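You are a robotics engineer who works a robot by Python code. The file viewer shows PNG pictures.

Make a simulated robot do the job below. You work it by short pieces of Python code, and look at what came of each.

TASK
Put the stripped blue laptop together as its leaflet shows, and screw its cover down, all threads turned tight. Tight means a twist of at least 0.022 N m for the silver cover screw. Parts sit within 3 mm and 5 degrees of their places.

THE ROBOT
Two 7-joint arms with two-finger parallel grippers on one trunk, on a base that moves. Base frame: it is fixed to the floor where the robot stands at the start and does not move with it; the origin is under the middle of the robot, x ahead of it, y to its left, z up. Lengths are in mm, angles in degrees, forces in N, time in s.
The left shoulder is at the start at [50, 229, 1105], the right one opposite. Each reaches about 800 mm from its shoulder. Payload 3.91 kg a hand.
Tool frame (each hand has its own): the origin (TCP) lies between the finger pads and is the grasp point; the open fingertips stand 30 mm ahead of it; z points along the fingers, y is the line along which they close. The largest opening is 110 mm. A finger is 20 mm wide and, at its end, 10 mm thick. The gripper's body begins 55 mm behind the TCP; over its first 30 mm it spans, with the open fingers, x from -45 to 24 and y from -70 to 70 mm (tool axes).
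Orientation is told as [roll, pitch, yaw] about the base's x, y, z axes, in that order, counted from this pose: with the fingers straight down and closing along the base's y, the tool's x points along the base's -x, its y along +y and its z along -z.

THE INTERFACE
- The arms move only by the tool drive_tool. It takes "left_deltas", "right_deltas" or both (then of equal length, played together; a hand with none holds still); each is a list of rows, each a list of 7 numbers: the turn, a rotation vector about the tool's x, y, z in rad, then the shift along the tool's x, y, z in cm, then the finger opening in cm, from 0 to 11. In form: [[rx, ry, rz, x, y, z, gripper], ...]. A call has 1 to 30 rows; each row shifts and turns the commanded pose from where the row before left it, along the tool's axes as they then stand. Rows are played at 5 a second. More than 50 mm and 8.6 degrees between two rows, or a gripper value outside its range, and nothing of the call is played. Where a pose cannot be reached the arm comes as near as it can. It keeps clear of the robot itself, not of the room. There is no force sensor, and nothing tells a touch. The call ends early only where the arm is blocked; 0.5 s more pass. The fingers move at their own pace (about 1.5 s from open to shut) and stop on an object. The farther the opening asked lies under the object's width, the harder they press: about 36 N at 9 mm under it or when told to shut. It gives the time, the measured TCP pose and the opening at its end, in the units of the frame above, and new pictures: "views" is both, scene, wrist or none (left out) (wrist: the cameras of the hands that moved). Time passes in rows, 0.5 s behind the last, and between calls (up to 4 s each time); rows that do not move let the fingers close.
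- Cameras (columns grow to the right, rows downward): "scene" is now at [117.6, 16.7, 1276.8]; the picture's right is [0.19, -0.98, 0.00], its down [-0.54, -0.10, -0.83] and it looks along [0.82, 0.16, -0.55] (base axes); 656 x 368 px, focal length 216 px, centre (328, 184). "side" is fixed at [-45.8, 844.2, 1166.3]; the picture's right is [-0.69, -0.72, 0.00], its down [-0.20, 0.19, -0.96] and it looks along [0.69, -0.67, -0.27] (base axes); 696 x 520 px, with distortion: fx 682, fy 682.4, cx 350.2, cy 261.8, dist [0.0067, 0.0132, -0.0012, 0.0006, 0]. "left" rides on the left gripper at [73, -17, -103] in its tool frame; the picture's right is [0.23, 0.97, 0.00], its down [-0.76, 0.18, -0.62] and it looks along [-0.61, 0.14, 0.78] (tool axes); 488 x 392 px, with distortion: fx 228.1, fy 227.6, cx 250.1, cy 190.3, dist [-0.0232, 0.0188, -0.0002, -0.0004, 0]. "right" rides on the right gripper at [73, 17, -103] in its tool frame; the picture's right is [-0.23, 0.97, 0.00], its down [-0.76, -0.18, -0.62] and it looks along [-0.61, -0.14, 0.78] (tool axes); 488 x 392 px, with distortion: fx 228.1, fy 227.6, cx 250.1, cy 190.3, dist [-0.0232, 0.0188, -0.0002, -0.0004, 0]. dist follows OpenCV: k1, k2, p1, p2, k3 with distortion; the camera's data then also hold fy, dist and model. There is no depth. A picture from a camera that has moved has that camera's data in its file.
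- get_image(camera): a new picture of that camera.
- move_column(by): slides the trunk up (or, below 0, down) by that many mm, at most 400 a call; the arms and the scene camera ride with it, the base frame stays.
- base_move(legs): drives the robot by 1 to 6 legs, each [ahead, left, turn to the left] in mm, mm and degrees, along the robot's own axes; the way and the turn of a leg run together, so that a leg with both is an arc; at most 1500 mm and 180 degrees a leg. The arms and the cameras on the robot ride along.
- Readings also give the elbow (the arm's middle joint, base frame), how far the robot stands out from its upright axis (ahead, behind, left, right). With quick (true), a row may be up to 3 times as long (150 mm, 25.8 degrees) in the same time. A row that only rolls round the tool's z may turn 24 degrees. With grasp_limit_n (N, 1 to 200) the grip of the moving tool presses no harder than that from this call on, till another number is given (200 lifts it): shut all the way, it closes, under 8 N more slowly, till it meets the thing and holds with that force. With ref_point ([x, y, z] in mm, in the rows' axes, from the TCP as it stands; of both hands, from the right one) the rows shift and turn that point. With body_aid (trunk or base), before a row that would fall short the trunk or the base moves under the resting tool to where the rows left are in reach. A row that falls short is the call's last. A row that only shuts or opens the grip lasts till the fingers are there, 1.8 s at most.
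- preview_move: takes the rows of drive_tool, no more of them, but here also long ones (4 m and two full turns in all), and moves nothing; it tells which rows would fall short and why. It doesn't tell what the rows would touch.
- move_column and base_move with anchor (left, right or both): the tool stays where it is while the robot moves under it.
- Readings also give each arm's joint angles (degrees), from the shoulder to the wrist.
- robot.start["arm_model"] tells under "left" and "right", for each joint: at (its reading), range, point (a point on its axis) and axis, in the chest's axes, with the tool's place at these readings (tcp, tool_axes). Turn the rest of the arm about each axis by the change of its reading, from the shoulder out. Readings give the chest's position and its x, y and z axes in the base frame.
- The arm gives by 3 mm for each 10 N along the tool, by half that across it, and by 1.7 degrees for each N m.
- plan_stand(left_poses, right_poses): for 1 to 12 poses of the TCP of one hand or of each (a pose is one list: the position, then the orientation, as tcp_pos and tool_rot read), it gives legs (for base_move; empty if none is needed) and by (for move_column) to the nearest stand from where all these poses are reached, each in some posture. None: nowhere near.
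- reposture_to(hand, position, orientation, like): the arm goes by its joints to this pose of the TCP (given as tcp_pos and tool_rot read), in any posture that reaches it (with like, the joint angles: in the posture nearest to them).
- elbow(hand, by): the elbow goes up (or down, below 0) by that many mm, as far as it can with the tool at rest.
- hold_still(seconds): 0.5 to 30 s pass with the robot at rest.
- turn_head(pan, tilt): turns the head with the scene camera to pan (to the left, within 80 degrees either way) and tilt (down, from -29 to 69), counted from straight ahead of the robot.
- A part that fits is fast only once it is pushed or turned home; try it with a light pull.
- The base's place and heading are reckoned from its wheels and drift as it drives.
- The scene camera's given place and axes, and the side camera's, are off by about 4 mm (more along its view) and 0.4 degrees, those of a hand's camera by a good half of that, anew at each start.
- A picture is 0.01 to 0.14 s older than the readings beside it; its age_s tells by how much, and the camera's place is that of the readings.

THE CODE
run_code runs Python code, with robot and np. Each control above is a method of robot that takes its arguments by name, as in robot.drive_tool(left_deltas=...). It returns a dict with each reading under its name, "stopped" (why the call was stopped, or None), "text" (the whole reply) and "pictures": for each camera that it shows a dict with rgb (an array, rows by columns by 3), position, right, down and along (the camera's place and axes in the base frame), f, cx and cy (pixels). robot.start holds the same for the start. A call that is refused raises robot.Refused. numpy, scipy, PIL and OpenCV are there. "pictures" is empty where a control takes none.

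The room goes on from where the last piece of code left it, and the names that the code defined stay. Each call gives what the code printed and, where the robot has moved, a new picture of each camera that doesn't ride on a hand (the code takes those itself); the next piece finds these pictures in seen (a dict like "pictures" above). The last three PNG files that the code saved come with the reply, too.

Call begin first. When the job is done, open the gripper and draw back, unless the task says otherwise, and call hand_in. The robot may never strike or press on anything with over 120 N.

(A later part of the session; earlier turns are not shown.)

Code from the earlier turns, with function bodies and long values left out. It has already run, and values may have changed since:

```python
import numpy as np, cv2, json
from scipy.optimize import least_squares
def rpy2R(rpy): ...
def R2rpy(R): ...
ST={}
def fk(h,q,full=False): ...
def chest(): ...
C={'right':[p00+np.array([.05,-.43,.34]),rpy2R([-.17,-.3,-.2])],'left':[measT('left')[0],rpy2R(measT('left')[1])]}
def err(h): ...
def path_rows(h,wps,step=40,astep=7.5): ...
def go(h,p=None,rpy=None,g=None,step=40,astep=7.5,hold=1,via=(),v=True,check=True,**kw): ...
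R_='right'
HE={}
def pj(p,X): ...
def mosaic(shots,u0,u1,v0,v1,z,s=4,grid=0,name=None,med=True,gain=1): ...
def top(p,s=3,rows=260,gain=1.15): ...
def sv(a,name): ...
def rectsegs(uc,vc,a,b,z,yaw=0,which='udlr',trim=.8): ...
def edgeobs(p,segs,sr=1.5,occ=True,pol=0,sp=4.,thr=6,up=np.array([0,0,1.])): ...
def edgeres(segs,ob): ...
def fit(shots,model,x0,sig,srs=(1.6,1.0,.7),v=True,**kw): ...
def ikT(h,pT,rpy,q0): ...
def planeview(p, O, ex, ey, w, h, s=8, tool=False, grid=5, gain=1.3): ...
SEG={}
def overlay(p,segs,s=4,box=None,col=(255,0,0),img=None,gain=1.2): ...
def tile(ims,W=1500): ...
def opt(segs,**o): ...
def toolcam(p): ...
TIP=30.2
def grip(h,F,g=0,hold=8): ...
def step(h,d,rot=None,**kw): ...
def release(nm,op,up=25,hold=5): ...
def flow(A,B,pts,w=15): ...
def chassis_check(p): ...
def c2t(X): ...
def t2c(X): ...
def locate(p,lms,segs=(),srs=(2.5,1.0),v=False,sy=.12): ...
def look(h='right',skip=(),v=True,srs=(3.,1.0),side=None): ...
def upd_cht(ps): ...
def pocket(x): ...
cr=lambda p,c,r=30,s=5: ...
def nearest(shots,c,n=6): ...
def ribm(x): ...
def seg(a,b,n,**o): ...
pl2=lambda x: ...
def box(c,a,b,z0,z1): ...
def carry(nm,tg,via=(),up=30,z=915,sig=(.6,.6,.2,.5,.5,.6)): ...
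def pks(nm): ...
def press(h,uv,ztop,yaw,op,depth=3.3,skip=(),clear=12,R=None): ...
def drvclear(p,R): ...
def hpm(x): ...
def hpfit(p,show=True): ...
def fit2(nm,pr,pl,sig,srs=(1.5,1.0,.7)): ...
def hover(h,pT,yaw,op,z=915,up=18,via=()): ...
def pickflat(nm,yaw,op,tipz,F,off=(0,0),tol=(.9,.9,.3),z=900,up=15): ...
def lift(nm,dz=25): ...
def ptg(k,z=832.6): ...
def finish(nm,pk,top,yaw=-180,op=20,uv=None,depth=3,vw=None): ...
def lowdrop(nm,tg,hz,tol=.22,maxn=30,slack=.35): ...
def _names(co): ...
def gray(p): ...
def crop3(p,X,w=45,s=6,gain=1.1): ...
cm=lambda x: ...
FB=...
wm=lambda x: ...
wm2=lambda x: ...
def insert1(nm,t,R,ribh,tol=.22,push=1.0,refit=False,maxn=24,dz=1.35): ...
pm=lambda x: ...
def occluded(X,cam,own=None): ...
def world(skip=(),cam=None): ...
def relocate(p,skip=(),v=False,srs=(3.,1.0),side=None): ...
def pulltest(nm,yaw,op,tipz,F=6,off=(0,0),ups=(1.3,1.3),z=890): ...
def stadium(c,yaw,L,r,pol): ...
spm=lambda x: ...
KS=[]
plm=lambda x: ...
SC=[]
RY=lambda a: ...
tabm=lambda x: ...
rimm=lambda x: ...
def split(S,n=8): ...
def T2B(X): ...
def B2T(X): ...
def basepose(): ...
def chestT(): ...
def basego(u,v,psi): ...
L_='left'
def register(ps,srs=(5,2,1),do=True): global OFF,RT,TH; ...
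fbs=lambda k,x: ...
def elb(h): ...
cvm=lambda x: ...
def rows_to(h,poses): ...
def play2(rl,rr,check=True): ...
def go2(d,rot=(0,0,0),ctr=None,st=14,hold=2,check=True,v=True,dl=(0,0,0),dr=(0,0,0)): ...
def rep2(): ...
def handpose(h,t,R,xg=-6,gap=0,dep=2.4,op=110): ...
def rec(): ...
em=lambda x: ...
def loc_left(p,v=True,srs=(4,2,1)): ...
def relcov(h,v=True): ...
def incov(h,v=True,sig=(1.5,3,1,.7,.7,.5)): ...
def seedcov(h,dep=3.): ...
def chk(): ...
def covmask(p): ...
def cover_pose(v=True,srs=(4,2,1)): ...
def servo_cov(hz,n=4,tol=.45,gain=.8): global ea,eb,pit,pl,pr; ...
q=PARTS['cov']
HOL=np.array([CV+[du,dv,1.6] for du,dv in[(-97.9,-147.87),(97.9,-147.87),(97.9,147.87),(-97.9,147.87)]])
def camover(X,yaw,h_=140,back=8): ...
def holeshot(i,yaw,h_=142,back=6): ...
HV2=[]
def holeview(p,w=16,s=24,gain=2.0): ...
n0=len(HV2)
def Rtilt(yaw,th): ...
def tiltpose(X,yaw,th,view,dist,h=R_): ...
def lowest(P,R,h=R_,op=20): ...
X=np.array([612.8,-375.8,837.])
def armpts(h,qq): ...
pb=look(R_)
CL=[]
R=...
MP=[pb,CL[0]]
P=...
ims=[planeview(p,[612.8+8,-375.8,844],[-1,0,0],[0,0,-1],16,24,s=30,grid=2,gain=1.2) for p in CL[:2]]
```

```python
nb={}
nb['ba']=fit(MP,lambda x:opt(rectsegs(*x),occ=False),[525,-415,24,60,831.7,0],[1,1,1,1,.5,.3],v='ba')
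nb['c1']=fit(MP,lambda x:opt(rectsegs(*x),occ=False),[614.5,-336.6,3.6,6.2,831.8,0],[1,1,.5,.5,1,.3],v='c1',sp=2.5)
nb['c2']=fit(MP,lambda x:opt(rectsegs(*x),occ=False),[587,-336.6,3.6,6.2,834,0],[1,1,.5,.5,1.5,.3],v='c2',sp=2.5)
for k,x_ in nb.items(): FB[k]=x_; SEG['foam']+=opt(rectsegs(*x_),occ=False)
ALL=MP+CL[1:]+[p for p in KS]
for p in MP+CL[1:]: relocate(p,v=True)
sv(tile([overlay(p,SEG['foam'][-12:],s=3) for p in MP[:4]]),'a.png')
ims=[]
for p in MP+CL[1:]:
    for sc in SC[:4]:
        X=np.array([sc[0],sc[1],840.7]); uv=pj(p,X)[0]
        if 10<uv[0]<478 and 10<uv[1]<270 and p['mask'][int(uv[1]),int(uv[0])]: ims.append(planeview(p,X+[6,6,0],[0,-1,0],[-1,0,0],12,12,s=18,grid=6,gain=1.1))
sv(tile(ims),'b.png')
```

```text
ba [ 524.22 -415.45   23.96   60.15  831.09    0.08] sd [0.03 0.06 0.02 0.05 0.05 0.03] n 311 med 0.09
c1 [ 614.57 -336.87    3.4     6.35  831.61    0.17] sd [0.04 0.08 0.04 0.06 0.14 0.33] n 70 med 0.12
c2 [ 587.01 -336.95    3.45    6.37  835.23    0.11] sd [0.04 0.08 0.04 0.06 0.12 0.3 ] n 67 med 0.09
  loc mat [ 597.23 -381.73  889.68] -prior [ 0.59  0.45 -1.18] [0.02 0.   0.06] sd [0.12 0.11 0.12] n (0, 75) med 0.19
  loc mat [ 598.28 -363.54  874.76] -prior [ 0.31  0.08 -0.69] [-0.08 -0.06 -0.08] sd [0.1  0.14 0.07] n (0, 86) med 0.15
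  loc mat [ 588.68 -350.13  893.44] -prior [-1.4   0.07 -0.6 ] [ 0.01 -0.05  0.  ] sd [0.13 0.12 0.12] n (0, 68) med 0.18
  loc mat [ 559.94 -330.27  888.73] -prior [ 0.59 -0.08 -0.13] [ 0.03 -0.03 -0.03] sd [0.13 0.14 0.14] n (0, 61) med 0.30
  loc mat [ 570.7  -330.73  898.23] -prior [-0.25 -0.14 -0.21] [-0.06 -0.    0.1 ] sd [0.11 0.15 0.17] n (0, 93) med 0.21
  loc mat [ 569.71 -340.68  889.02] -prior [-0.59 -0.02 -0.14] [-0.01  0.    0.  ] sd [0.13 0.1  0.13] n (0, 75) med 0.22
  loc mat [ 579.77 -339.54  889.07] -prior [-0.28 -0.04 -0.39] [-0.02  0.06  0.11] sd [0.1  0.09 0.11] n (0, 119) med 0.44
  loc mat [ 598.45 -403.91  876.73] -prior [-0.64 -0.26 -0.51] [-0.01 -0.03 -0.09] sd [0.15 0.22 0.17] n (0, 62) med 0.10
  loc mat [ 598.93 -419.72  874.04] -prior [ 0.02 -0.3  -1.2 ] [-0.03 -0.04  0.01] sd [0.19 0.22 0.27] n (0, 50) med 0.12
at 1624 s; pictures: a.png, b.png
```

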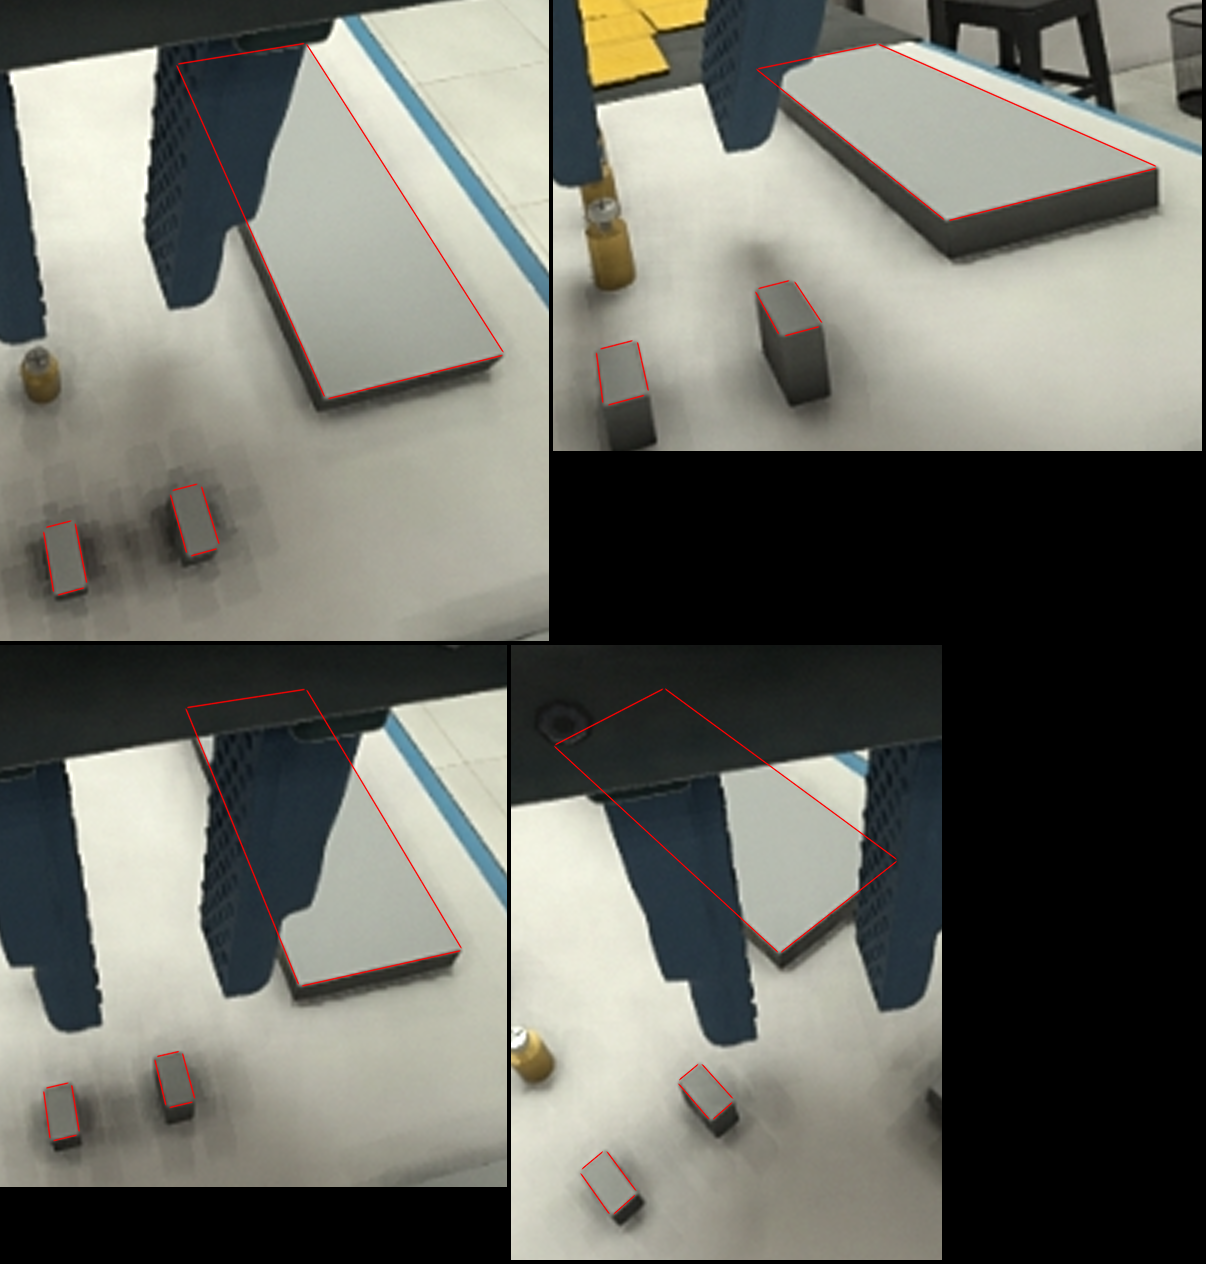

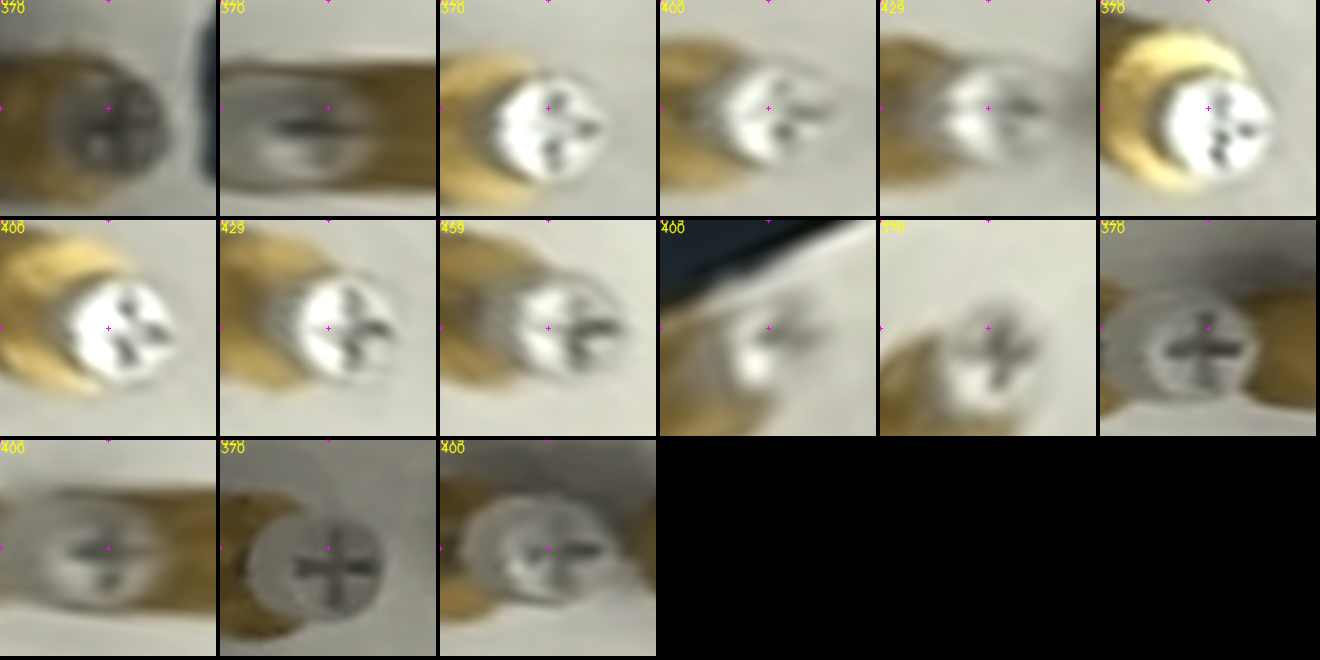

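```python
def fitv(shots,model,x0,sig,srs=(1.4,.9,.7),v=True,**kw):
    x0=np.array(x0,float); x=x0.copy(); sig=np.array(sig,float)
    for sr in srs:
        obs=[(p,edgeobs(p,model(x,p),sr,occ=False,**kw)) for p in shots]; obs=[o for o in obs if len(o[1])]
        if sum(len(o[1]) for o in obs)<3: print('no edges'); fitv.n=0; return x
        res=lambda y:np.concatenate([edgeres(model(y,p),ob) for p,ob in obs])
        s=least_squares(lambda y:np.r_[res(y)/.2,(y-x0)/sig],x,loss='soft_l1',x_scale=sig); x=s.x
    r=res(x); sd=np.sqrt(np.diag(np.linalg.inv(s.jac.T@s.jac+np.diag(1/sig**2)*1e-3))); fitv.n=len(r); fitv.sd=sd; fitv.med=np.median(np.abs(r))
    if v: print(v if isinstance(v,str) else '',np.round(x,2),'sd',np.round(sd,2),'n',len(r),'med',np.median(np.abs(r)).round(2))
    return x
def cylsil(p,A,B,r,parts='s',n=7,span=70,**o):
    # outline of a cylinder from A (end farther from the camera's side) to B ; s: sides, a/b: the arcs at the ends
    A=np.array(A,float);B=np.array(B,float); ax=(B-A)/np.linalg.norm(B-A); w=p['pos']-(A+B)/2; f_=w-ax*(w@ax); f_/=np.linalg.norm(f_); t=np.cross(ax,f_); S=[]
    if 's' in parts:
        for s_ in (1,-1): S.append((A+s_*r*t,B+s_*r*t,s_*t,dict(o)))
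    sg=1 if w@ax>0 else -1
    for ch,O,d in (('a',A,sg),('b',B,-sg),('A',A,-sg),('B',B,sg)):
        if ch in parts:
            for a in np.radians(np.linspace(-span,span,n)):
                e=d*f_*np.cos(a)+t*np.sin(a); tt=np.cross(ax,e); S.append((O+r*e-tt*r*.15,O+r*e+tt*r*.15,e,dict(o)))
    return S
VW=MP+CL[1:]
HD=[];SCW=[]
for sc in SC[:4]:
    x_=fitv(VW,lambda x,p:cylsil(p,[x[0],x[1],824],[x[0],x[1],834],x[2]),[sc[0]-.5,sc[1]-.3,4.2],[1,1,.5],v='holder',sp=2.5); HD.append(x_)
    y_=fitv(VW,lambda x,p:cylsil(p,[x[0],x[1],x[4]],[x[0],x[1],x[3]],x[2],'sab'),[x_[0],x_[1],3,840.3,838.2],[.7,.7,.3,.7,.7],v='  head',srs=(.9,.7,.6),thr=5); SCW.append(y_)
STD=fitv(VW,lambda x,p:cylsil(p,[x[0],x[1],x[3]],[x[0],x[1],x[4]],x[2],'sab'),[677.5,-416.5,8.5,823,860],[1,1,1,.5,4],v='stand',srs=(3,1.5,.8))
sv(tile([overlay(p,cylsil(p,[*SCW[0][:2],SCW[0][4]],[*SCW[0][:2],SCW[0][3]],SCW[0][2],'sab')+cylsil(p,[*HD[0][:2],824],[*HD[0][:2],834],HD[0][2]),s=7) for p in [VW[0],VW[1],VW[3],VW[4],VW[6],VW[7],VW[8]]]),'a.png')
sv(tile([overlay(p,cylsil(p,[*STD[:2],STD[3]],[*STD[:2],STD[4]],STD[2],'sab'),s=4) for p in [VW[0],VW[1],VW[7],VW[8]]]),'b.png')
```

```text
holder [ 612.62 -376.79    4.46] sd [0.03 0.1  0.03] n 56 med 0.06
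  head [ 612.66 -376.66    2.86  840.22  837.88] sd [0.05 0.09 0.05 0.12 0.13] n 105 med 0.16
holder [ 612.59 -406.88    4.44] sd [0.04 0.2  0.04] n 40 med 0.05
  head [ 612.79 -407.2     2.56  840.06  837.52] sd [0.08 0.22 0.1  0.2  0.24] n 66 med 0.31
holder [ 612.61 -436.64    4.38] sd [0.04 0.38 0.04] n 31 med 0.05
  head [ 612.67 -436.82    2.46  839.67  839.41] sd [0.08 0.36 0.11 0.44 0.41] n 32 med 0.14
holder [ 612.7  -466.25    4.36] sd [0.12 0.73 0.07] n 11 med 0.03
  head [ 613.   -466.37    2.83  840.34  838.24] sd [0.13 0.41 0.14 0.45 0.46] n 14 med 0.06
stand [ 676.65 -417.01    8.81  822.84  860.92] sd [0.06 0.12 0.02 0.12 0.13] n 165 med 0.07
at 1624 s; pictures: a.png, b.png
```

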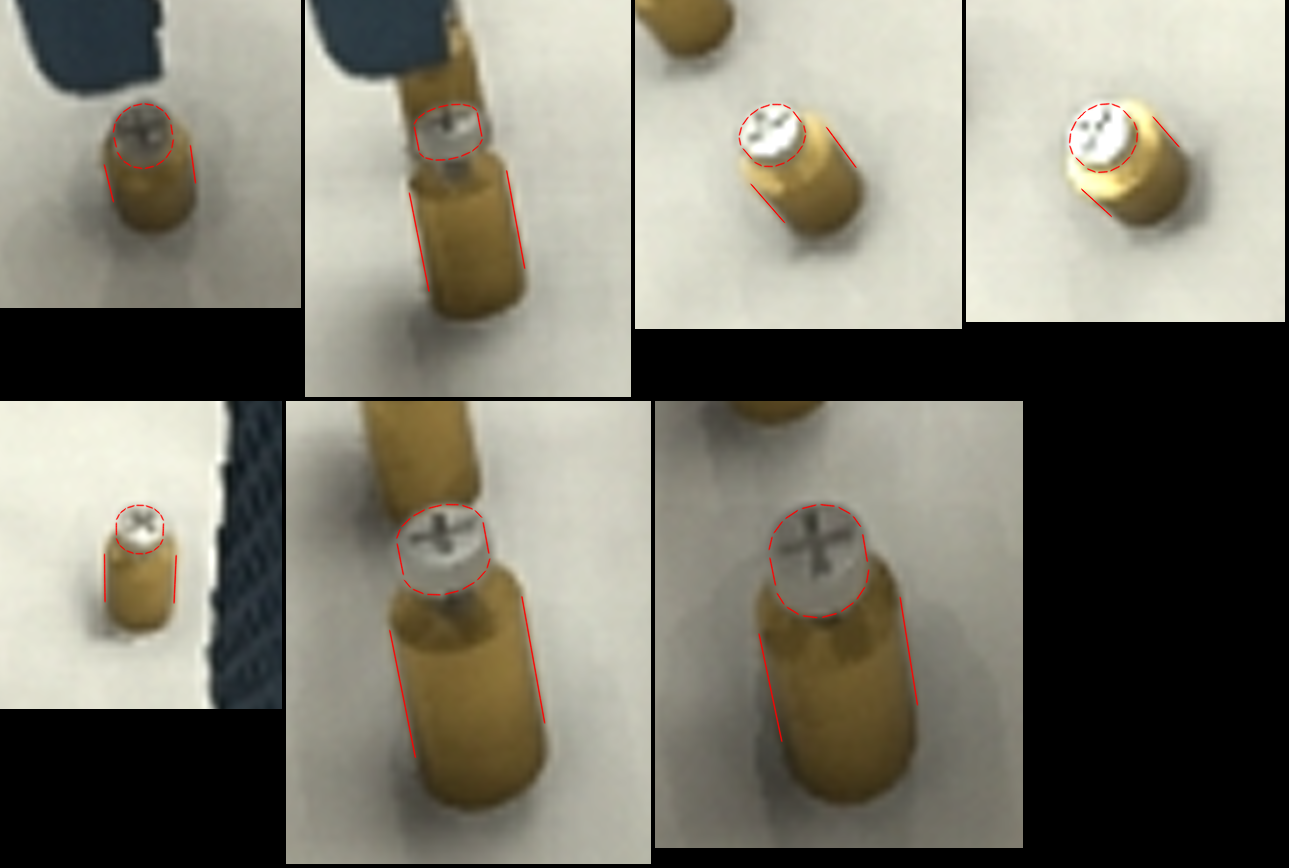

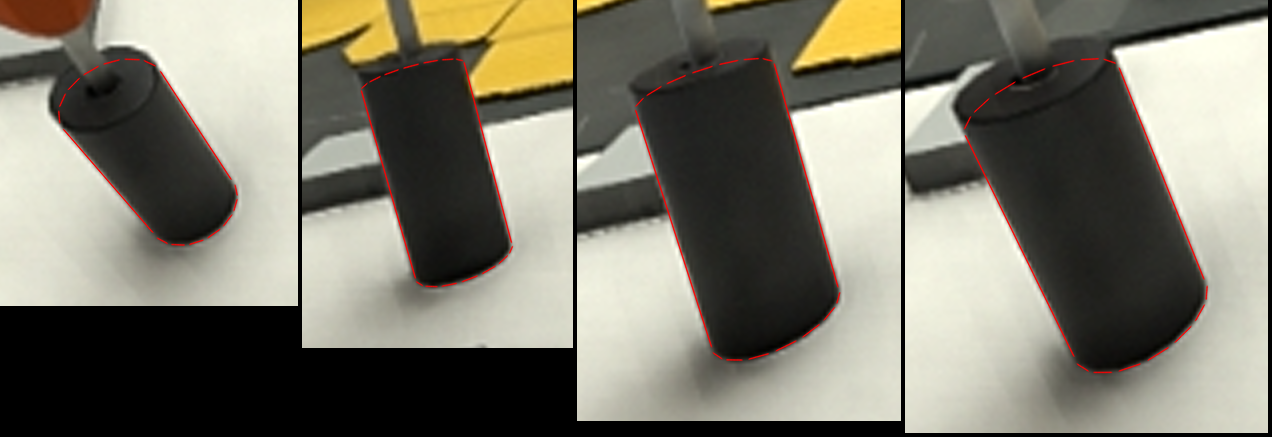

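```python
SCP=np.array([[612.63,-376.75-30*k] for k in range(4)]); ZHT,ZHB=840.2,837.9
CS=HV2[n0:]+HV2[:n0]
ims=[]
for i in range(4):
    ps=[p for p in CS if p['hole']==i]; H=HOL[i]; s_=1 if i<2 else -1
    for p in ps[:2]: ims.append(planeview(p,[H[0]+16,H[1]+(46 if i<2 else 16),844.05],[0,-1,0],[-1,0,0],62,32,s=11,grid=5,gain=1.8))
sv(tile(ims),'a.png'); print(len(q['segs']),q['t'],[ (np.round(s[0],1),np.round(s[1],1),s[3] if len(s)>3 else None) for s in q['segs'][:14]])
```

```text
88 [612.18 133.52 842.45] [(array([  5.1, -44.4,   2.2]), array([  5.1, -18.3,   2.2]), {'pol': -1, 'occ': False}), (array([  5.1, -18.3,   2.2]), array([5.1, 7.9, 2.2]), {'pol': -1, 'occ': False}), (array([5.1, 7.9, 2.2]), array([ 5.1, 34.1,  2.2]), {'pol': -1, 'occ': False}), (array([-30. , -44.5,   2.2]), array([-30. , -18.3,   2.2]), {'pol': -1, 'occ': False}), (array([-30. , -18.3,   2.2]), array([-30. ,   7.9,   2.2]), {'pol': -1, 'occ': False}), (array([-30. ,   7.9,   2.2]), array([-30. ,  34.1,   2.2]), {'pol': -1, 'occ': False}), (array([-29.2,  34.9,   2.2]), array([-18.1,  34.9,   2.2]), {'pol': -1, 'occ': False}), (array([-18.1,  34.9,   2.2]), array([-6.9, 34.9,  2.2]), {'pol': -1, 'occ': False}), (array([-6.9, 34.9,  2.2]), array([ 4.3, 34.9,  2.2]), {'pol': -1, 'occ': False}), (array([-29.2, -45.3,   2.2]), array([-18. , -45.3,   2.2]), {'pol': -1, 'occ': False}), (array([-18. , -45.3,   2.2]), array([ -6.9, -45.2,   2.2]), {'pol': -1, 'occ': False}), (array([ -6.9, -45.2,   2.2]), array([  4.3, -45.2,   2.2]), {'pol': -1, 'occ': False}), (array([ 110. , -159.2,    1.5]), array([ 110. , -127.3,    1.5]), {'pol': 0}), (array([ 110. , -127.3,    1.5]), array([110. , -95.5,   1.5]), {'pol': 0})]
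at 1624 s; pictures: a.png
```

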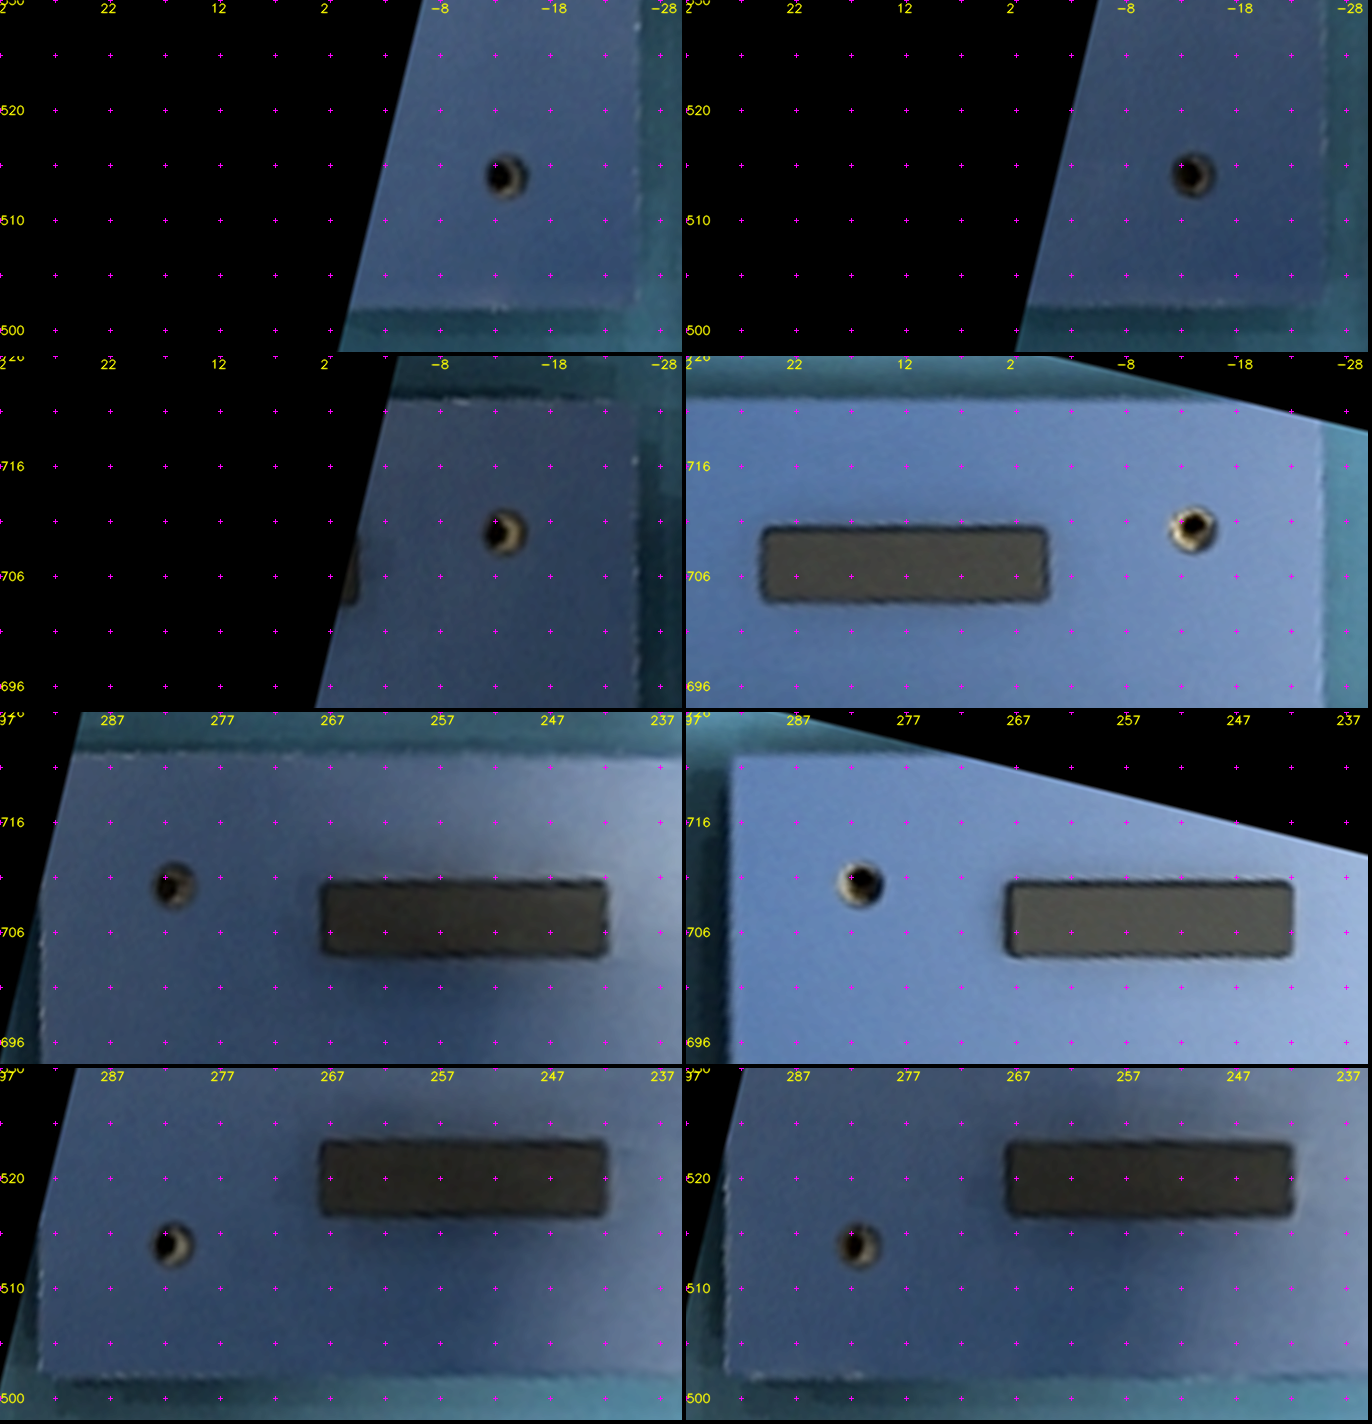

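```python
def footsegs(uc,vc,a,b,z,z0=844.05):
    S=opt(rectsegs(uc,vc,a,b,z),pol=1,occ=True)
    return S+[(s[0],s[1],-s[2],dict(pol=-1,occ=True)) for s in rectsegs(uc,vc,a,b,z0)]
for nm,x0 in [('FR',[707,12.3]),('FL',[707,254.8]),('NL',[520,254.8])]:
    fit(CS,lambda x:footsegs(*x),x0+[3.5,13,844.9],[.5,.5,.3,.3,.7],v=nm)
for k in range(4):
    for yaw in (0,-15,-30):
        P=np.array([*SCP[k],ZHB+TIP]); R=rpy2R([0,0,yaw]); qq,e=ikT(R_,P,R,ST['right_joint angles']); print(k,yaw,round(drvclear(P,R),1),qq.round(0),round(e,2))
print(ST['right_joint angles'],elb(R_))
```

```text
FR [707.15  11.73   3.54  13.09 844.86] sd [0.07 0.17 0.07 0.15 0.67] n 14 med 0.01
FL [707.27 255.23   3.58  13.12 844.4 ] sd [0.03 0.14 0.03 0.13 0.62] n 60 med 0.05
NL [520.09 255.37   3.53  13.06 845.1 ] sd [0.05 0.15 0.04 0.14 0.67] n 46 med 0.06
0 0 18.4 [  59.   85.  -75.   96.  -95.   74. -169.] 0.0
0 -15 17.9 [  58.   85.  -75.   96.  -95.   74. -154.] 0.0
0 -30 20.6 [  58.   85.  -75.   96.  -95.   74. -139.] 0.0
1 0 9.4 [ 120.   83. -143.   93.  -90.   67. -169.] 12.25
1 -15 9.7 [  58.   85.  -75.   90.  -93.   73. -160.] 0.0
1 -30 7.2 [  58.   85.  -75.   90.  -93.   73. -145.] 0.0
2 0 9.7 [ 121.   83. -144.   90.  -92.   66. -169.] 25.13
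2 -15 10.9 [  58.   85.  -75.   84.  -91.   73. -166.] 0.0
2 -30 5.6 [  58.   85.  -75.   84.  -91.   73. -151.] 0.0
3 0 21.0 [ 120.   83. -144.   87.  -93.   65. -169.] 38.01
3 -15 10.6 [  68.   85.  -86.   80.  -90.   72. -169.] 6.5
3 -30 9.5 [  58.   84.  -75.   78.  -90.   74. -157.] 0.0
[58.7, 90.0, -74.9, 108.8, -95.4, 74.8, -130.8] [ 304. -415. 1159.]
at 1624 s; pictures: none, as the robot has not moved
```

```python
FEET=[(707.2,11.7),(707.2,255.3),(520.1,255.3),(520.1,11.7)]
for uc,vc in FEET: q['segs']+= [(s[0]-q['t'],s[1]-q['t'],s[2],s[3]) for s in footsegs(uc,vc,3.54,13.08,844.85)]
def screwpose(k,yaw,x=1.0,ovl=1.85):
    R=rpy2R([0,0,yaw]); return np.array([*SCP[k],ZHT])-R@np.array([x,-.25,TIP-ovl])
def toolview(p,X=(0,0,29),w=30,s=9,gain=1.5): return crop3(toolcam(p),np.array(X,float),w,s,gain)
P=screwpose(0,-15)
go(R_,[600,-360,892],[0,0,-15],g=14,hold=3); pa=look(R_)
go(R_,P+[0,0,10]-(pa['tp']-pa['cp']),hold=3); p=look(R_)
print(P-p['tp'],R2rpy(p['tR']))
sv(top(p),'a.png'); sv(overlay(p,cylsil(p,[*SCP[0],ZHB],[*SCP[0],ZHT],2.86,'sab')+cylsil(p,[*SCP[0],824],[*SCP[0],834],4.45),s=10),'b.png')
```

```text
r cmd [ 600. -360.  892.] [  0.   0. -15.] err [ 2.  -0.9  0.8] [-0.07  0.12 -0.  ] open 14.4 J [  59   87  -73  102  -94   77 -150] t 1625.4
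  loc mat [ 601.1  -360.04  892.3 ] -prior [-0.1   0.52 -0.18] [0.01 0.1  0.06] sd [0.1  0.13 0.09] n (1, 109) med 0.25
r cmd [ 612.6 -376.7  878.3] [  0.   0. -15.] err [-0.9 -1.1 -1. ] [-0.07  0.12 -0.  ] open 14.4 J [  58   85  -74   96  -94   75 -154] t 1626.3
  loc mat [ 611.44 -377.92  878.26] -prior [-0.57 -0.55  0.58] [-0.03  0.05 -0.01] sd [0.1  0.14 0.1 ] n (1, 86) med 0.29
[ 2.22  1.15 -9.71] [ -0.1    0.1  -15.01]
at 1626 s; pictures: scene, side, a.png, b.png
```

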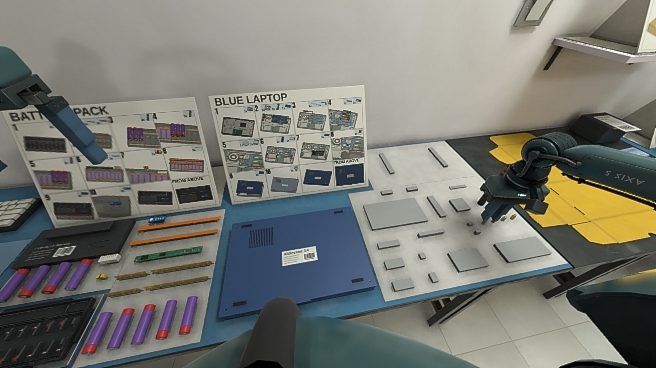

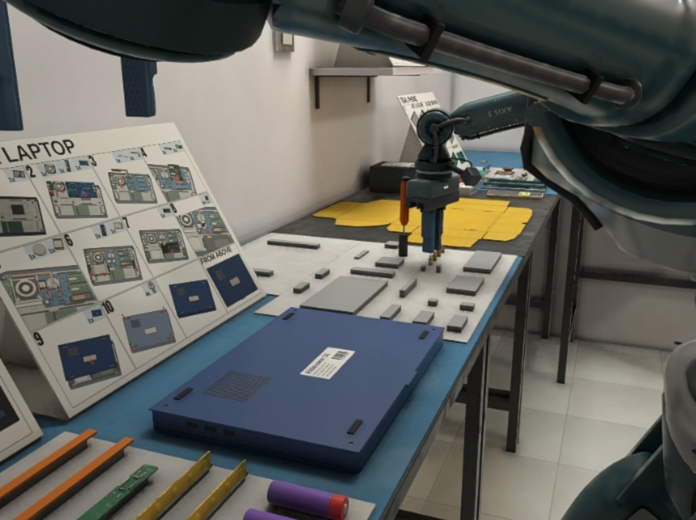

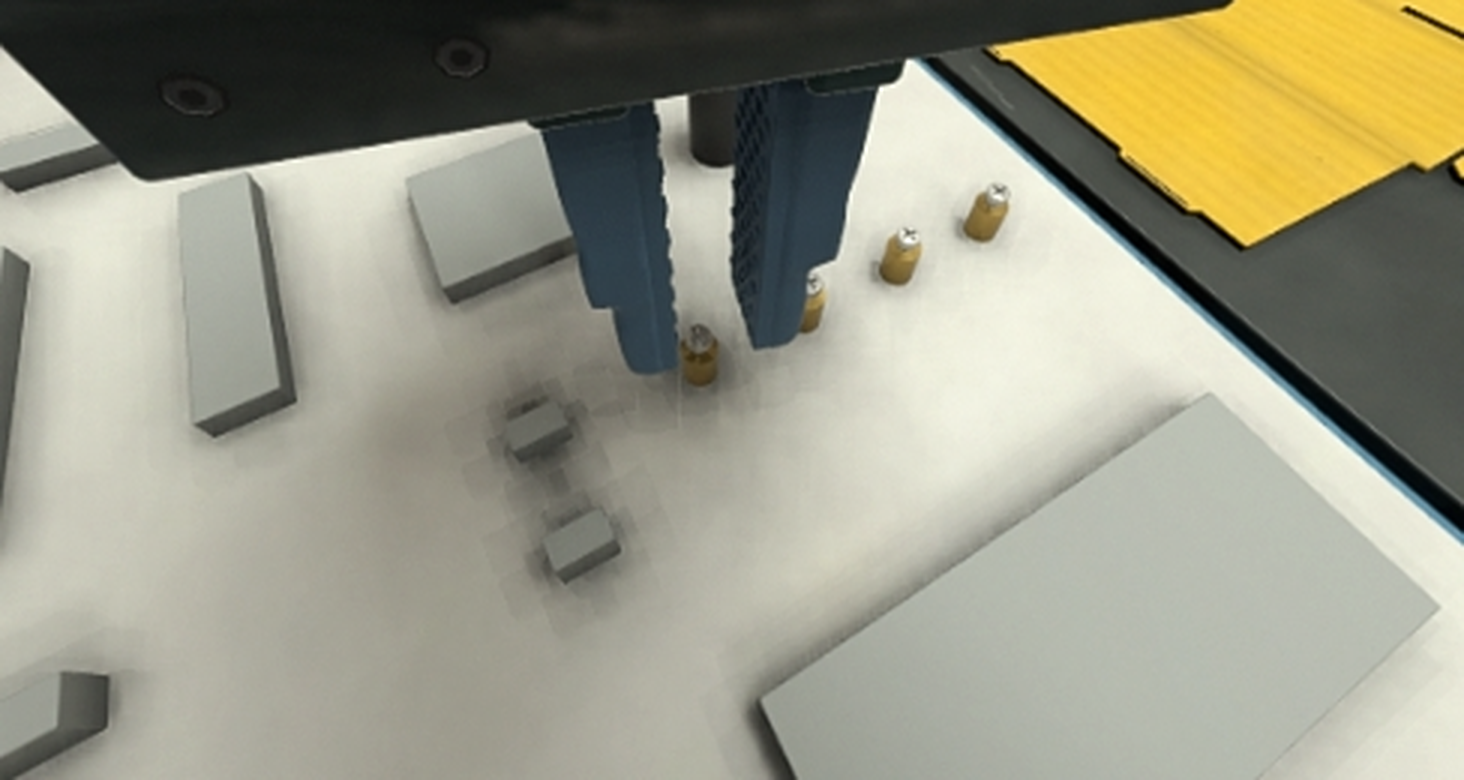

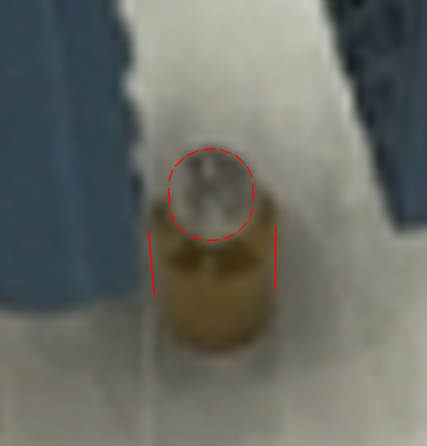

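```python
def settle(h,P,tol=(.35,.3,.25),tries=8,up=2.2,v=True,side=None,R=None,ztrace=None):
    # repeat a short rise and descent until the true TCP lies within tol (tool axes) of P
    P=np.array(P,float); hist=[]; p=look(h,v=False,side=side); e=P-p['tp']
    if e[2]<-4.5:
        go(h,C[h][0]+e+[0,0,3.5],v=False,hold=2,step=10); p=look(h,v=False,side=side); e=P-p['tp']
    for k in range(tries):
        et=p['tR'].T@e
        if (np.abs(et)<tol).all(): break
        tg=C[h][0]+e*(1 if k==0 else .75)
        go(h,tg,R,via=[(tg+[0,0,up],R,6)] if e[2]>-2.5 else [],v=False,hold=2,step=6); p=look(h,v=False,side=side); e=P-p['tp']
        if v: print('  settle e(tool)',(p['tR'].T@e).round(2),p['n'],p['sd'].round(2))
    return p
P=screwpose(0,-15,0.)
p=settle(R_,P); print(R2rpy(p['tR']))
hs=lambda p,k:cylsil(p,[*SCP[k],ZHB],[*SCP[k],ZHT],2.86,'sab')+cylsil(p,[*SCP[k],824],[*SCP[k],834],4.45)
sv(tile([overlay(p,hs(p,0),s=10),toolview(p)]),'b.png')
```

```text
settle e(tool) [ 0.56 -0.15 -0.09] (1, 75) [0.09 0.13 0.1 ]
  settle e(tool) [-0.16 -0.26  0.52] (1, 74) [0.09 0.14 0.1 ]
  settle e(tool) [ 0.66 -0.43  0.08] (1, 74) [0.09 0.14 0.1 ]
  settle e(tool) [-0.65  0.05 -1.07] (1, 75) [0.08 0.14 0.1 ]
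  settle e(tool) [-0.1   1.03 -0.28] (1, 74) [0.08 0.14 0.1 ]
  settle e(tool) [-0.3   0.09  0.31] (1, 75) [0.08 0.13 0.09]
  settle e(tool) [ 0.5  -0.26 -0.07] (1, 74) [0.09 0.13 0.1 ]
  settle e(tool) [ 0.29 -0.22  0.3 ] (1, 76) [0.09 0.13 0.1 ]
[ -0.15   0.07 -15.05]
at 1634 s; pictures: scene, side, b.png
```

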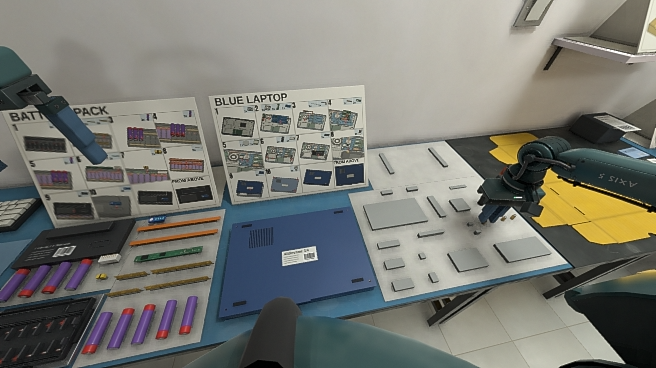

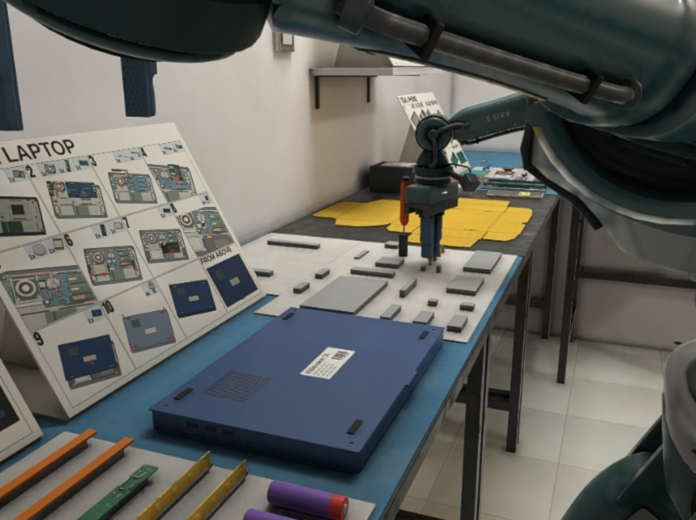

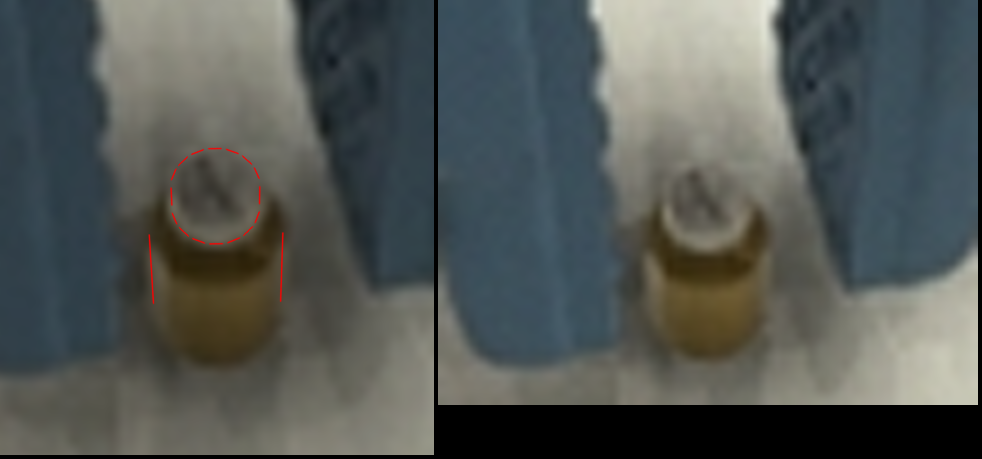

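```python
P=screwpose(0,-15,0.,2.0)
p0=settle(R_,P,tol=(.4,.3,.28),tries=10)
grip(R_,10); p1=look(R_)
print('screw in tool',(p1['tR'].T@(np.array([*SCP[0],ZHT])-p1['tp'])).round(2))
step(R_,[0,0,2.5],step=1.3,hold=2); p2=look(R_); print(p2['open'],(p2['tp']-p1['tp']).round(2))
sv(tile([toolview(p,w=25,s=9,gain=1.8) for p in (p0,p1,p2)]),'b.png')
```

```text
settle e(tool) [0.12 0.44 0.97] (1, 78) [0.08 0.13 0.09]
  settle e(tool) [-0.55  0.47 -0.77] (1, 75) [0.08 0.13 0.1 ]
  settle e(tool) [-0.73 -0.44  0.3 ] (1, 73) [0.08 0.14 0.09]
  settle e(tool) [ 0.28 -0.33 -0.45] (1, 73) [0.09 0.13 0.1 ]
  settle e(tool) [0.07 0.4  0.02] (1, 76) [0.08 0.13 0.09]
  settle e(tool) [-0.2  -0.42 -0.78] (1, 73) [0.09 0.14 0.1 ]
  settle e(tool) [ 0.64 -0.3  -0.23] (1, 74) [0.08 0.13 0.1 ]
  settle e(tool) [-1.26  1.04  0.61] (1, 77) [0.09 0.13 0.1 ]
  settle e(tool) [ 0.43 -0.26  0.51] (1, 77) [0.08 0.13 0.1 ]
  settle e(tool) [ 0.35 -0.16 -0.75] (1, 72) [0.09 0.13 0.11]
  grip: opening 5.6
  loc mat [ 613.02 -376.45  867.5 ] -prior [-0.48  0.57 -1.05] [-0.03  0.04 -0.04] sd [0.09 0.14 0.1 ] n (1, 73) med 0.28
screw in tool [ 0.26 -0.31 27.3 ]
  loc mat [ 612.99 -376.24  869.77] -prior [-1.22 -0.28 -0.61] [-0.05  0.05 -0.03] sd [0.08 0.13 0.09] n (1, 80) med 0.25
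5.6 [-0.03  0.21  2.28]
at 1646 s; pictures: scene, side, b.png
```

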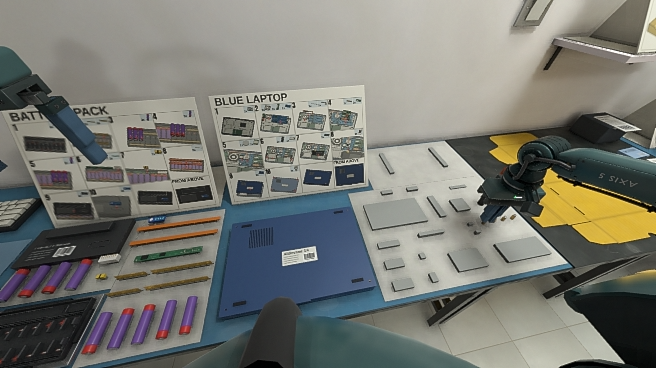

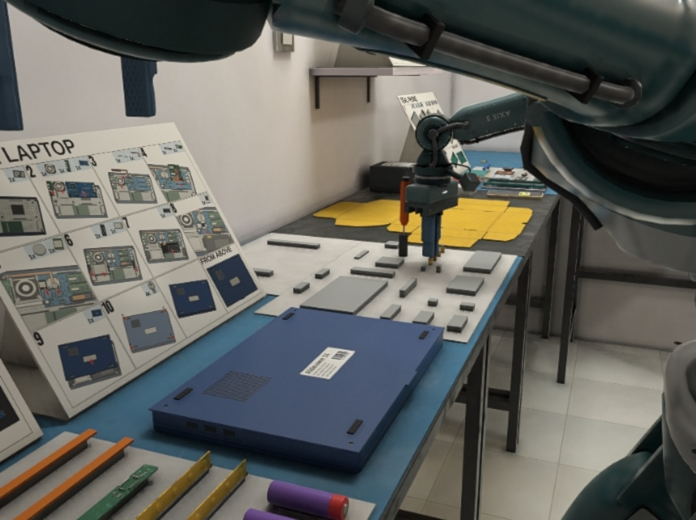

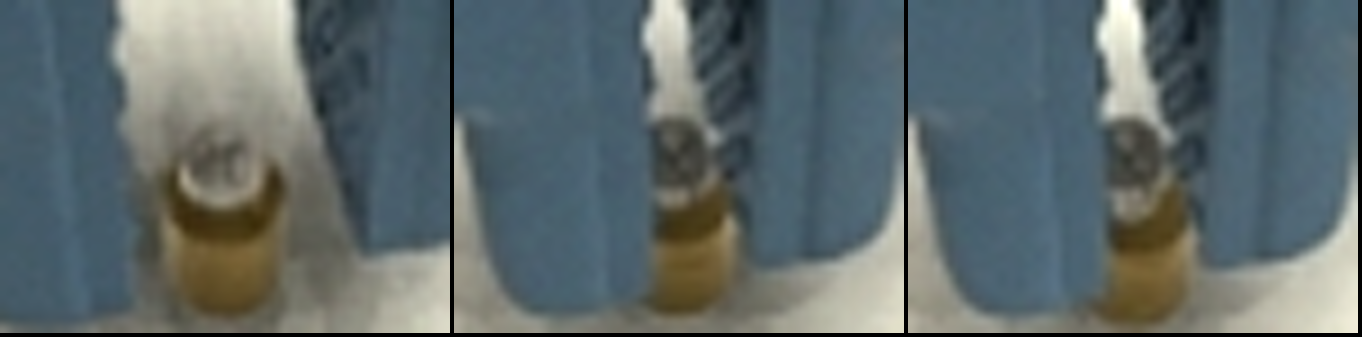

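```python
step(R_,[0,0,4],step=2,hold=1); pa=look(R_,v=False)
step(R_,[0,0,14],step=5,hold=1); step(R_,[-20,25,8],step=15,hold=3); pb=look(R_,v=False); print(pb['open'])
def tplane(p,x=0.,gain=1.6,z0=22,h=18,w=14,s=24): return planeview(p,[x,w/2,z0],[0,-1,0],[0,0,1],w,h,s=s,tool=True,grid=2,gain=gain)
sv(tile([toolview(p,w=20,s=12,gain=1.5) for p in (pa,pb)]+[tplane(pb,.26)]),'b.png'); sv(top(pb),'a.png')
```

```text
5.6
at 1649 s; pictures: scene, side, b.png, a.png
```

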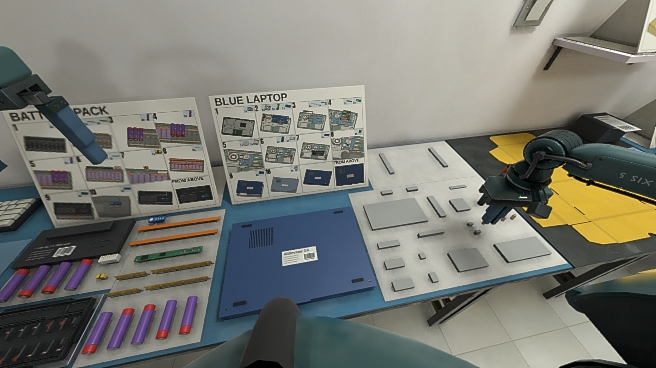

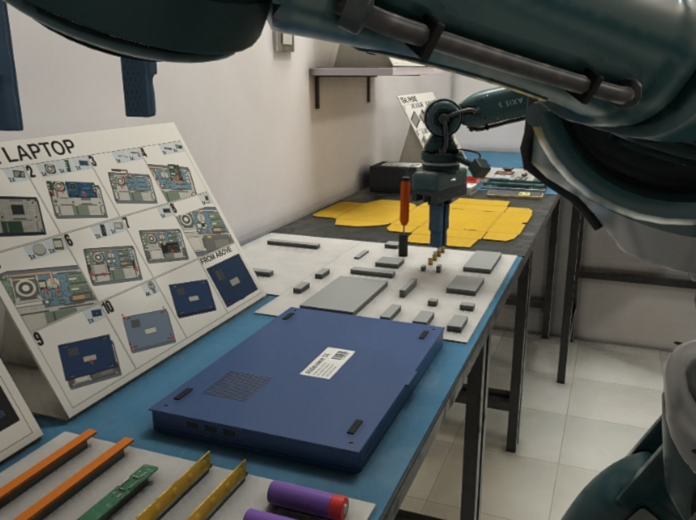

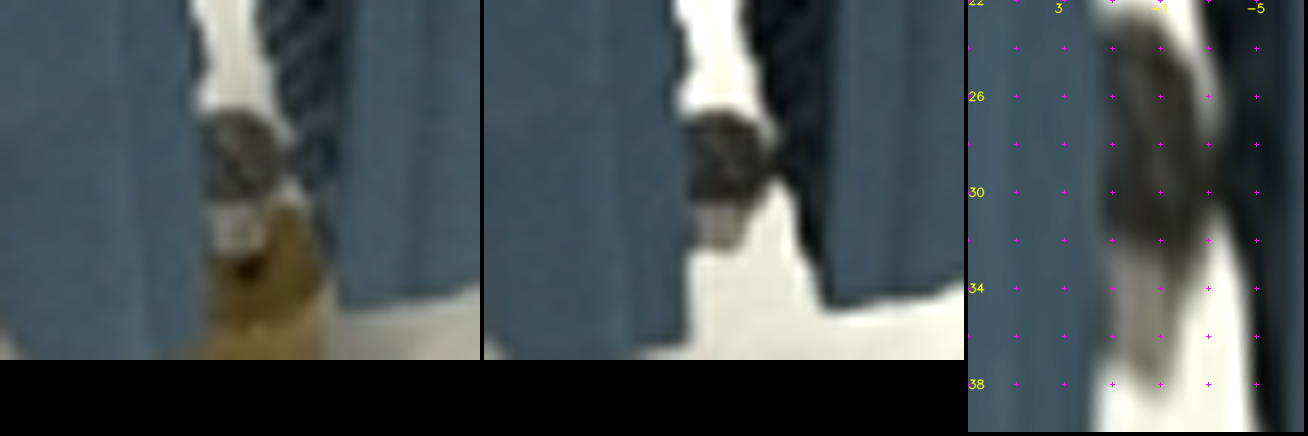

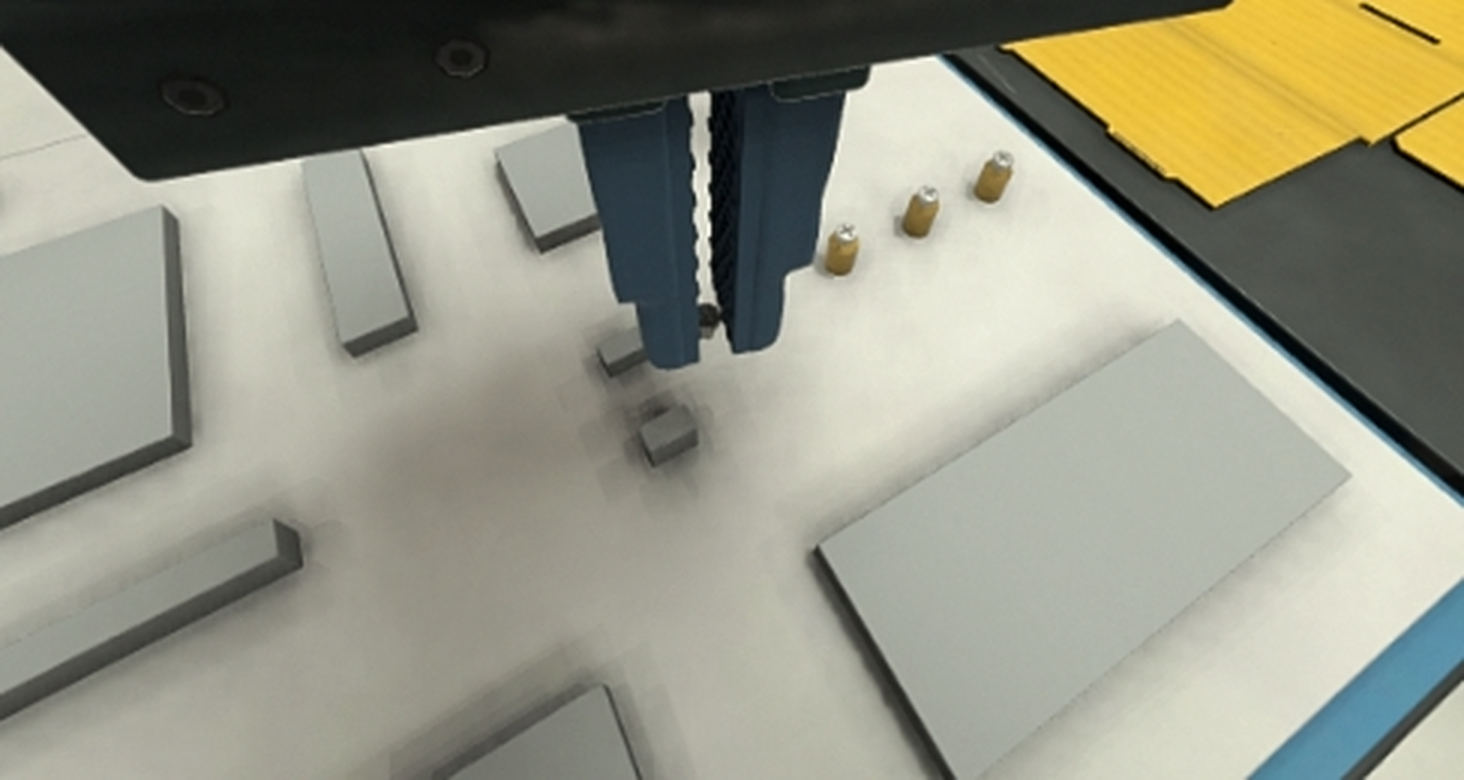

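```python
def sidepose(X,az,el,dist,off=12,h=L_,flip=False):
    # camera beside the fingers; it looks at X along azimuth az (0=+u), el degrees downward; X lies off degrees from the tool's z towards -x
    a,e=np.radians([az,el]); d=np.array([np.cos(a)*np.cos(e),np.sin(a)*np.cos(e),-np.sin(e)]); s=np.array([np.sin(a),-np.cos(a),0])*(-1 if flip else 1)
    o=np.radians(off); z=d*np.cos(o)+s*np.sin(o); x=s*np.cos(o)-d*np.sin(o); R=np.c_[x,np.cross(z,x),z]
    return np.array(X)-d*dist-R@HE[h][0],R
Xs=np.array([600,40,970.])
for az,el in [(-90,0),(-75,0),(-60,0),(-60,10)]:
    P,R=sidepose(Xs,az,el,85); qq,e=ikT(L_,P,R,ST['left_joint angles']); print(az,el,P.round(0),R2rpy(R).round(0),qq.round(0),round(e,2),armpts(L_,qq)[[3,5]].round(0).tolist())
P,R=sidepose(Xs,-70,0,85)
rows,_,_=path_rows(L_,[([620,380,1060],None),(P+[0,120,0],R)]); print(len(rows)); print(robot.preview_move(left_deltas=rows[:30])['text'])
print(C[L_][0],R2rpy(C[L_][1]),err(L_))
```

```text
-90 0 [648.  13. 954.] [-90.   0. -12.] [ 45.  19. -65.  84. 137. -47.   2.] 0.01 [[504.0, 437.0, 961.0], [687.0, 199.0, 954.0]]
-75 0 [653.  27. 954.] [-90.   0.   3.] [ 34.  22. -57.  96. 119. -33.  14.] 0.0 [[461.0, 454.0, 929.0], [643.0, 216.0, 954.0]]
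-60 0 [655.  41. 954.] [-90.  -0.  18.] [ 54.  33. -87. 106.  80.   8.  66.] 0.0 [[505.0, 503.0, 1005.0], [596.0, 221.0, 954.0]]
-60 10 [653.  43. 950.] [-80.   2.  18.] [ 36.  29. -62. 110.  65. -21.  73.] 0.0 [[459.0, 487.0, 944.0], [596.0, 222.0, 982.0]]
16
every row is in reach
[ 640.  430. 1160.] [-0.  0. -0.] (array([-2.26,  2.47,  0.2 ]), array([-0.3, -0.2,  0.2]))
at 1649 s; pictures: scene, side
```

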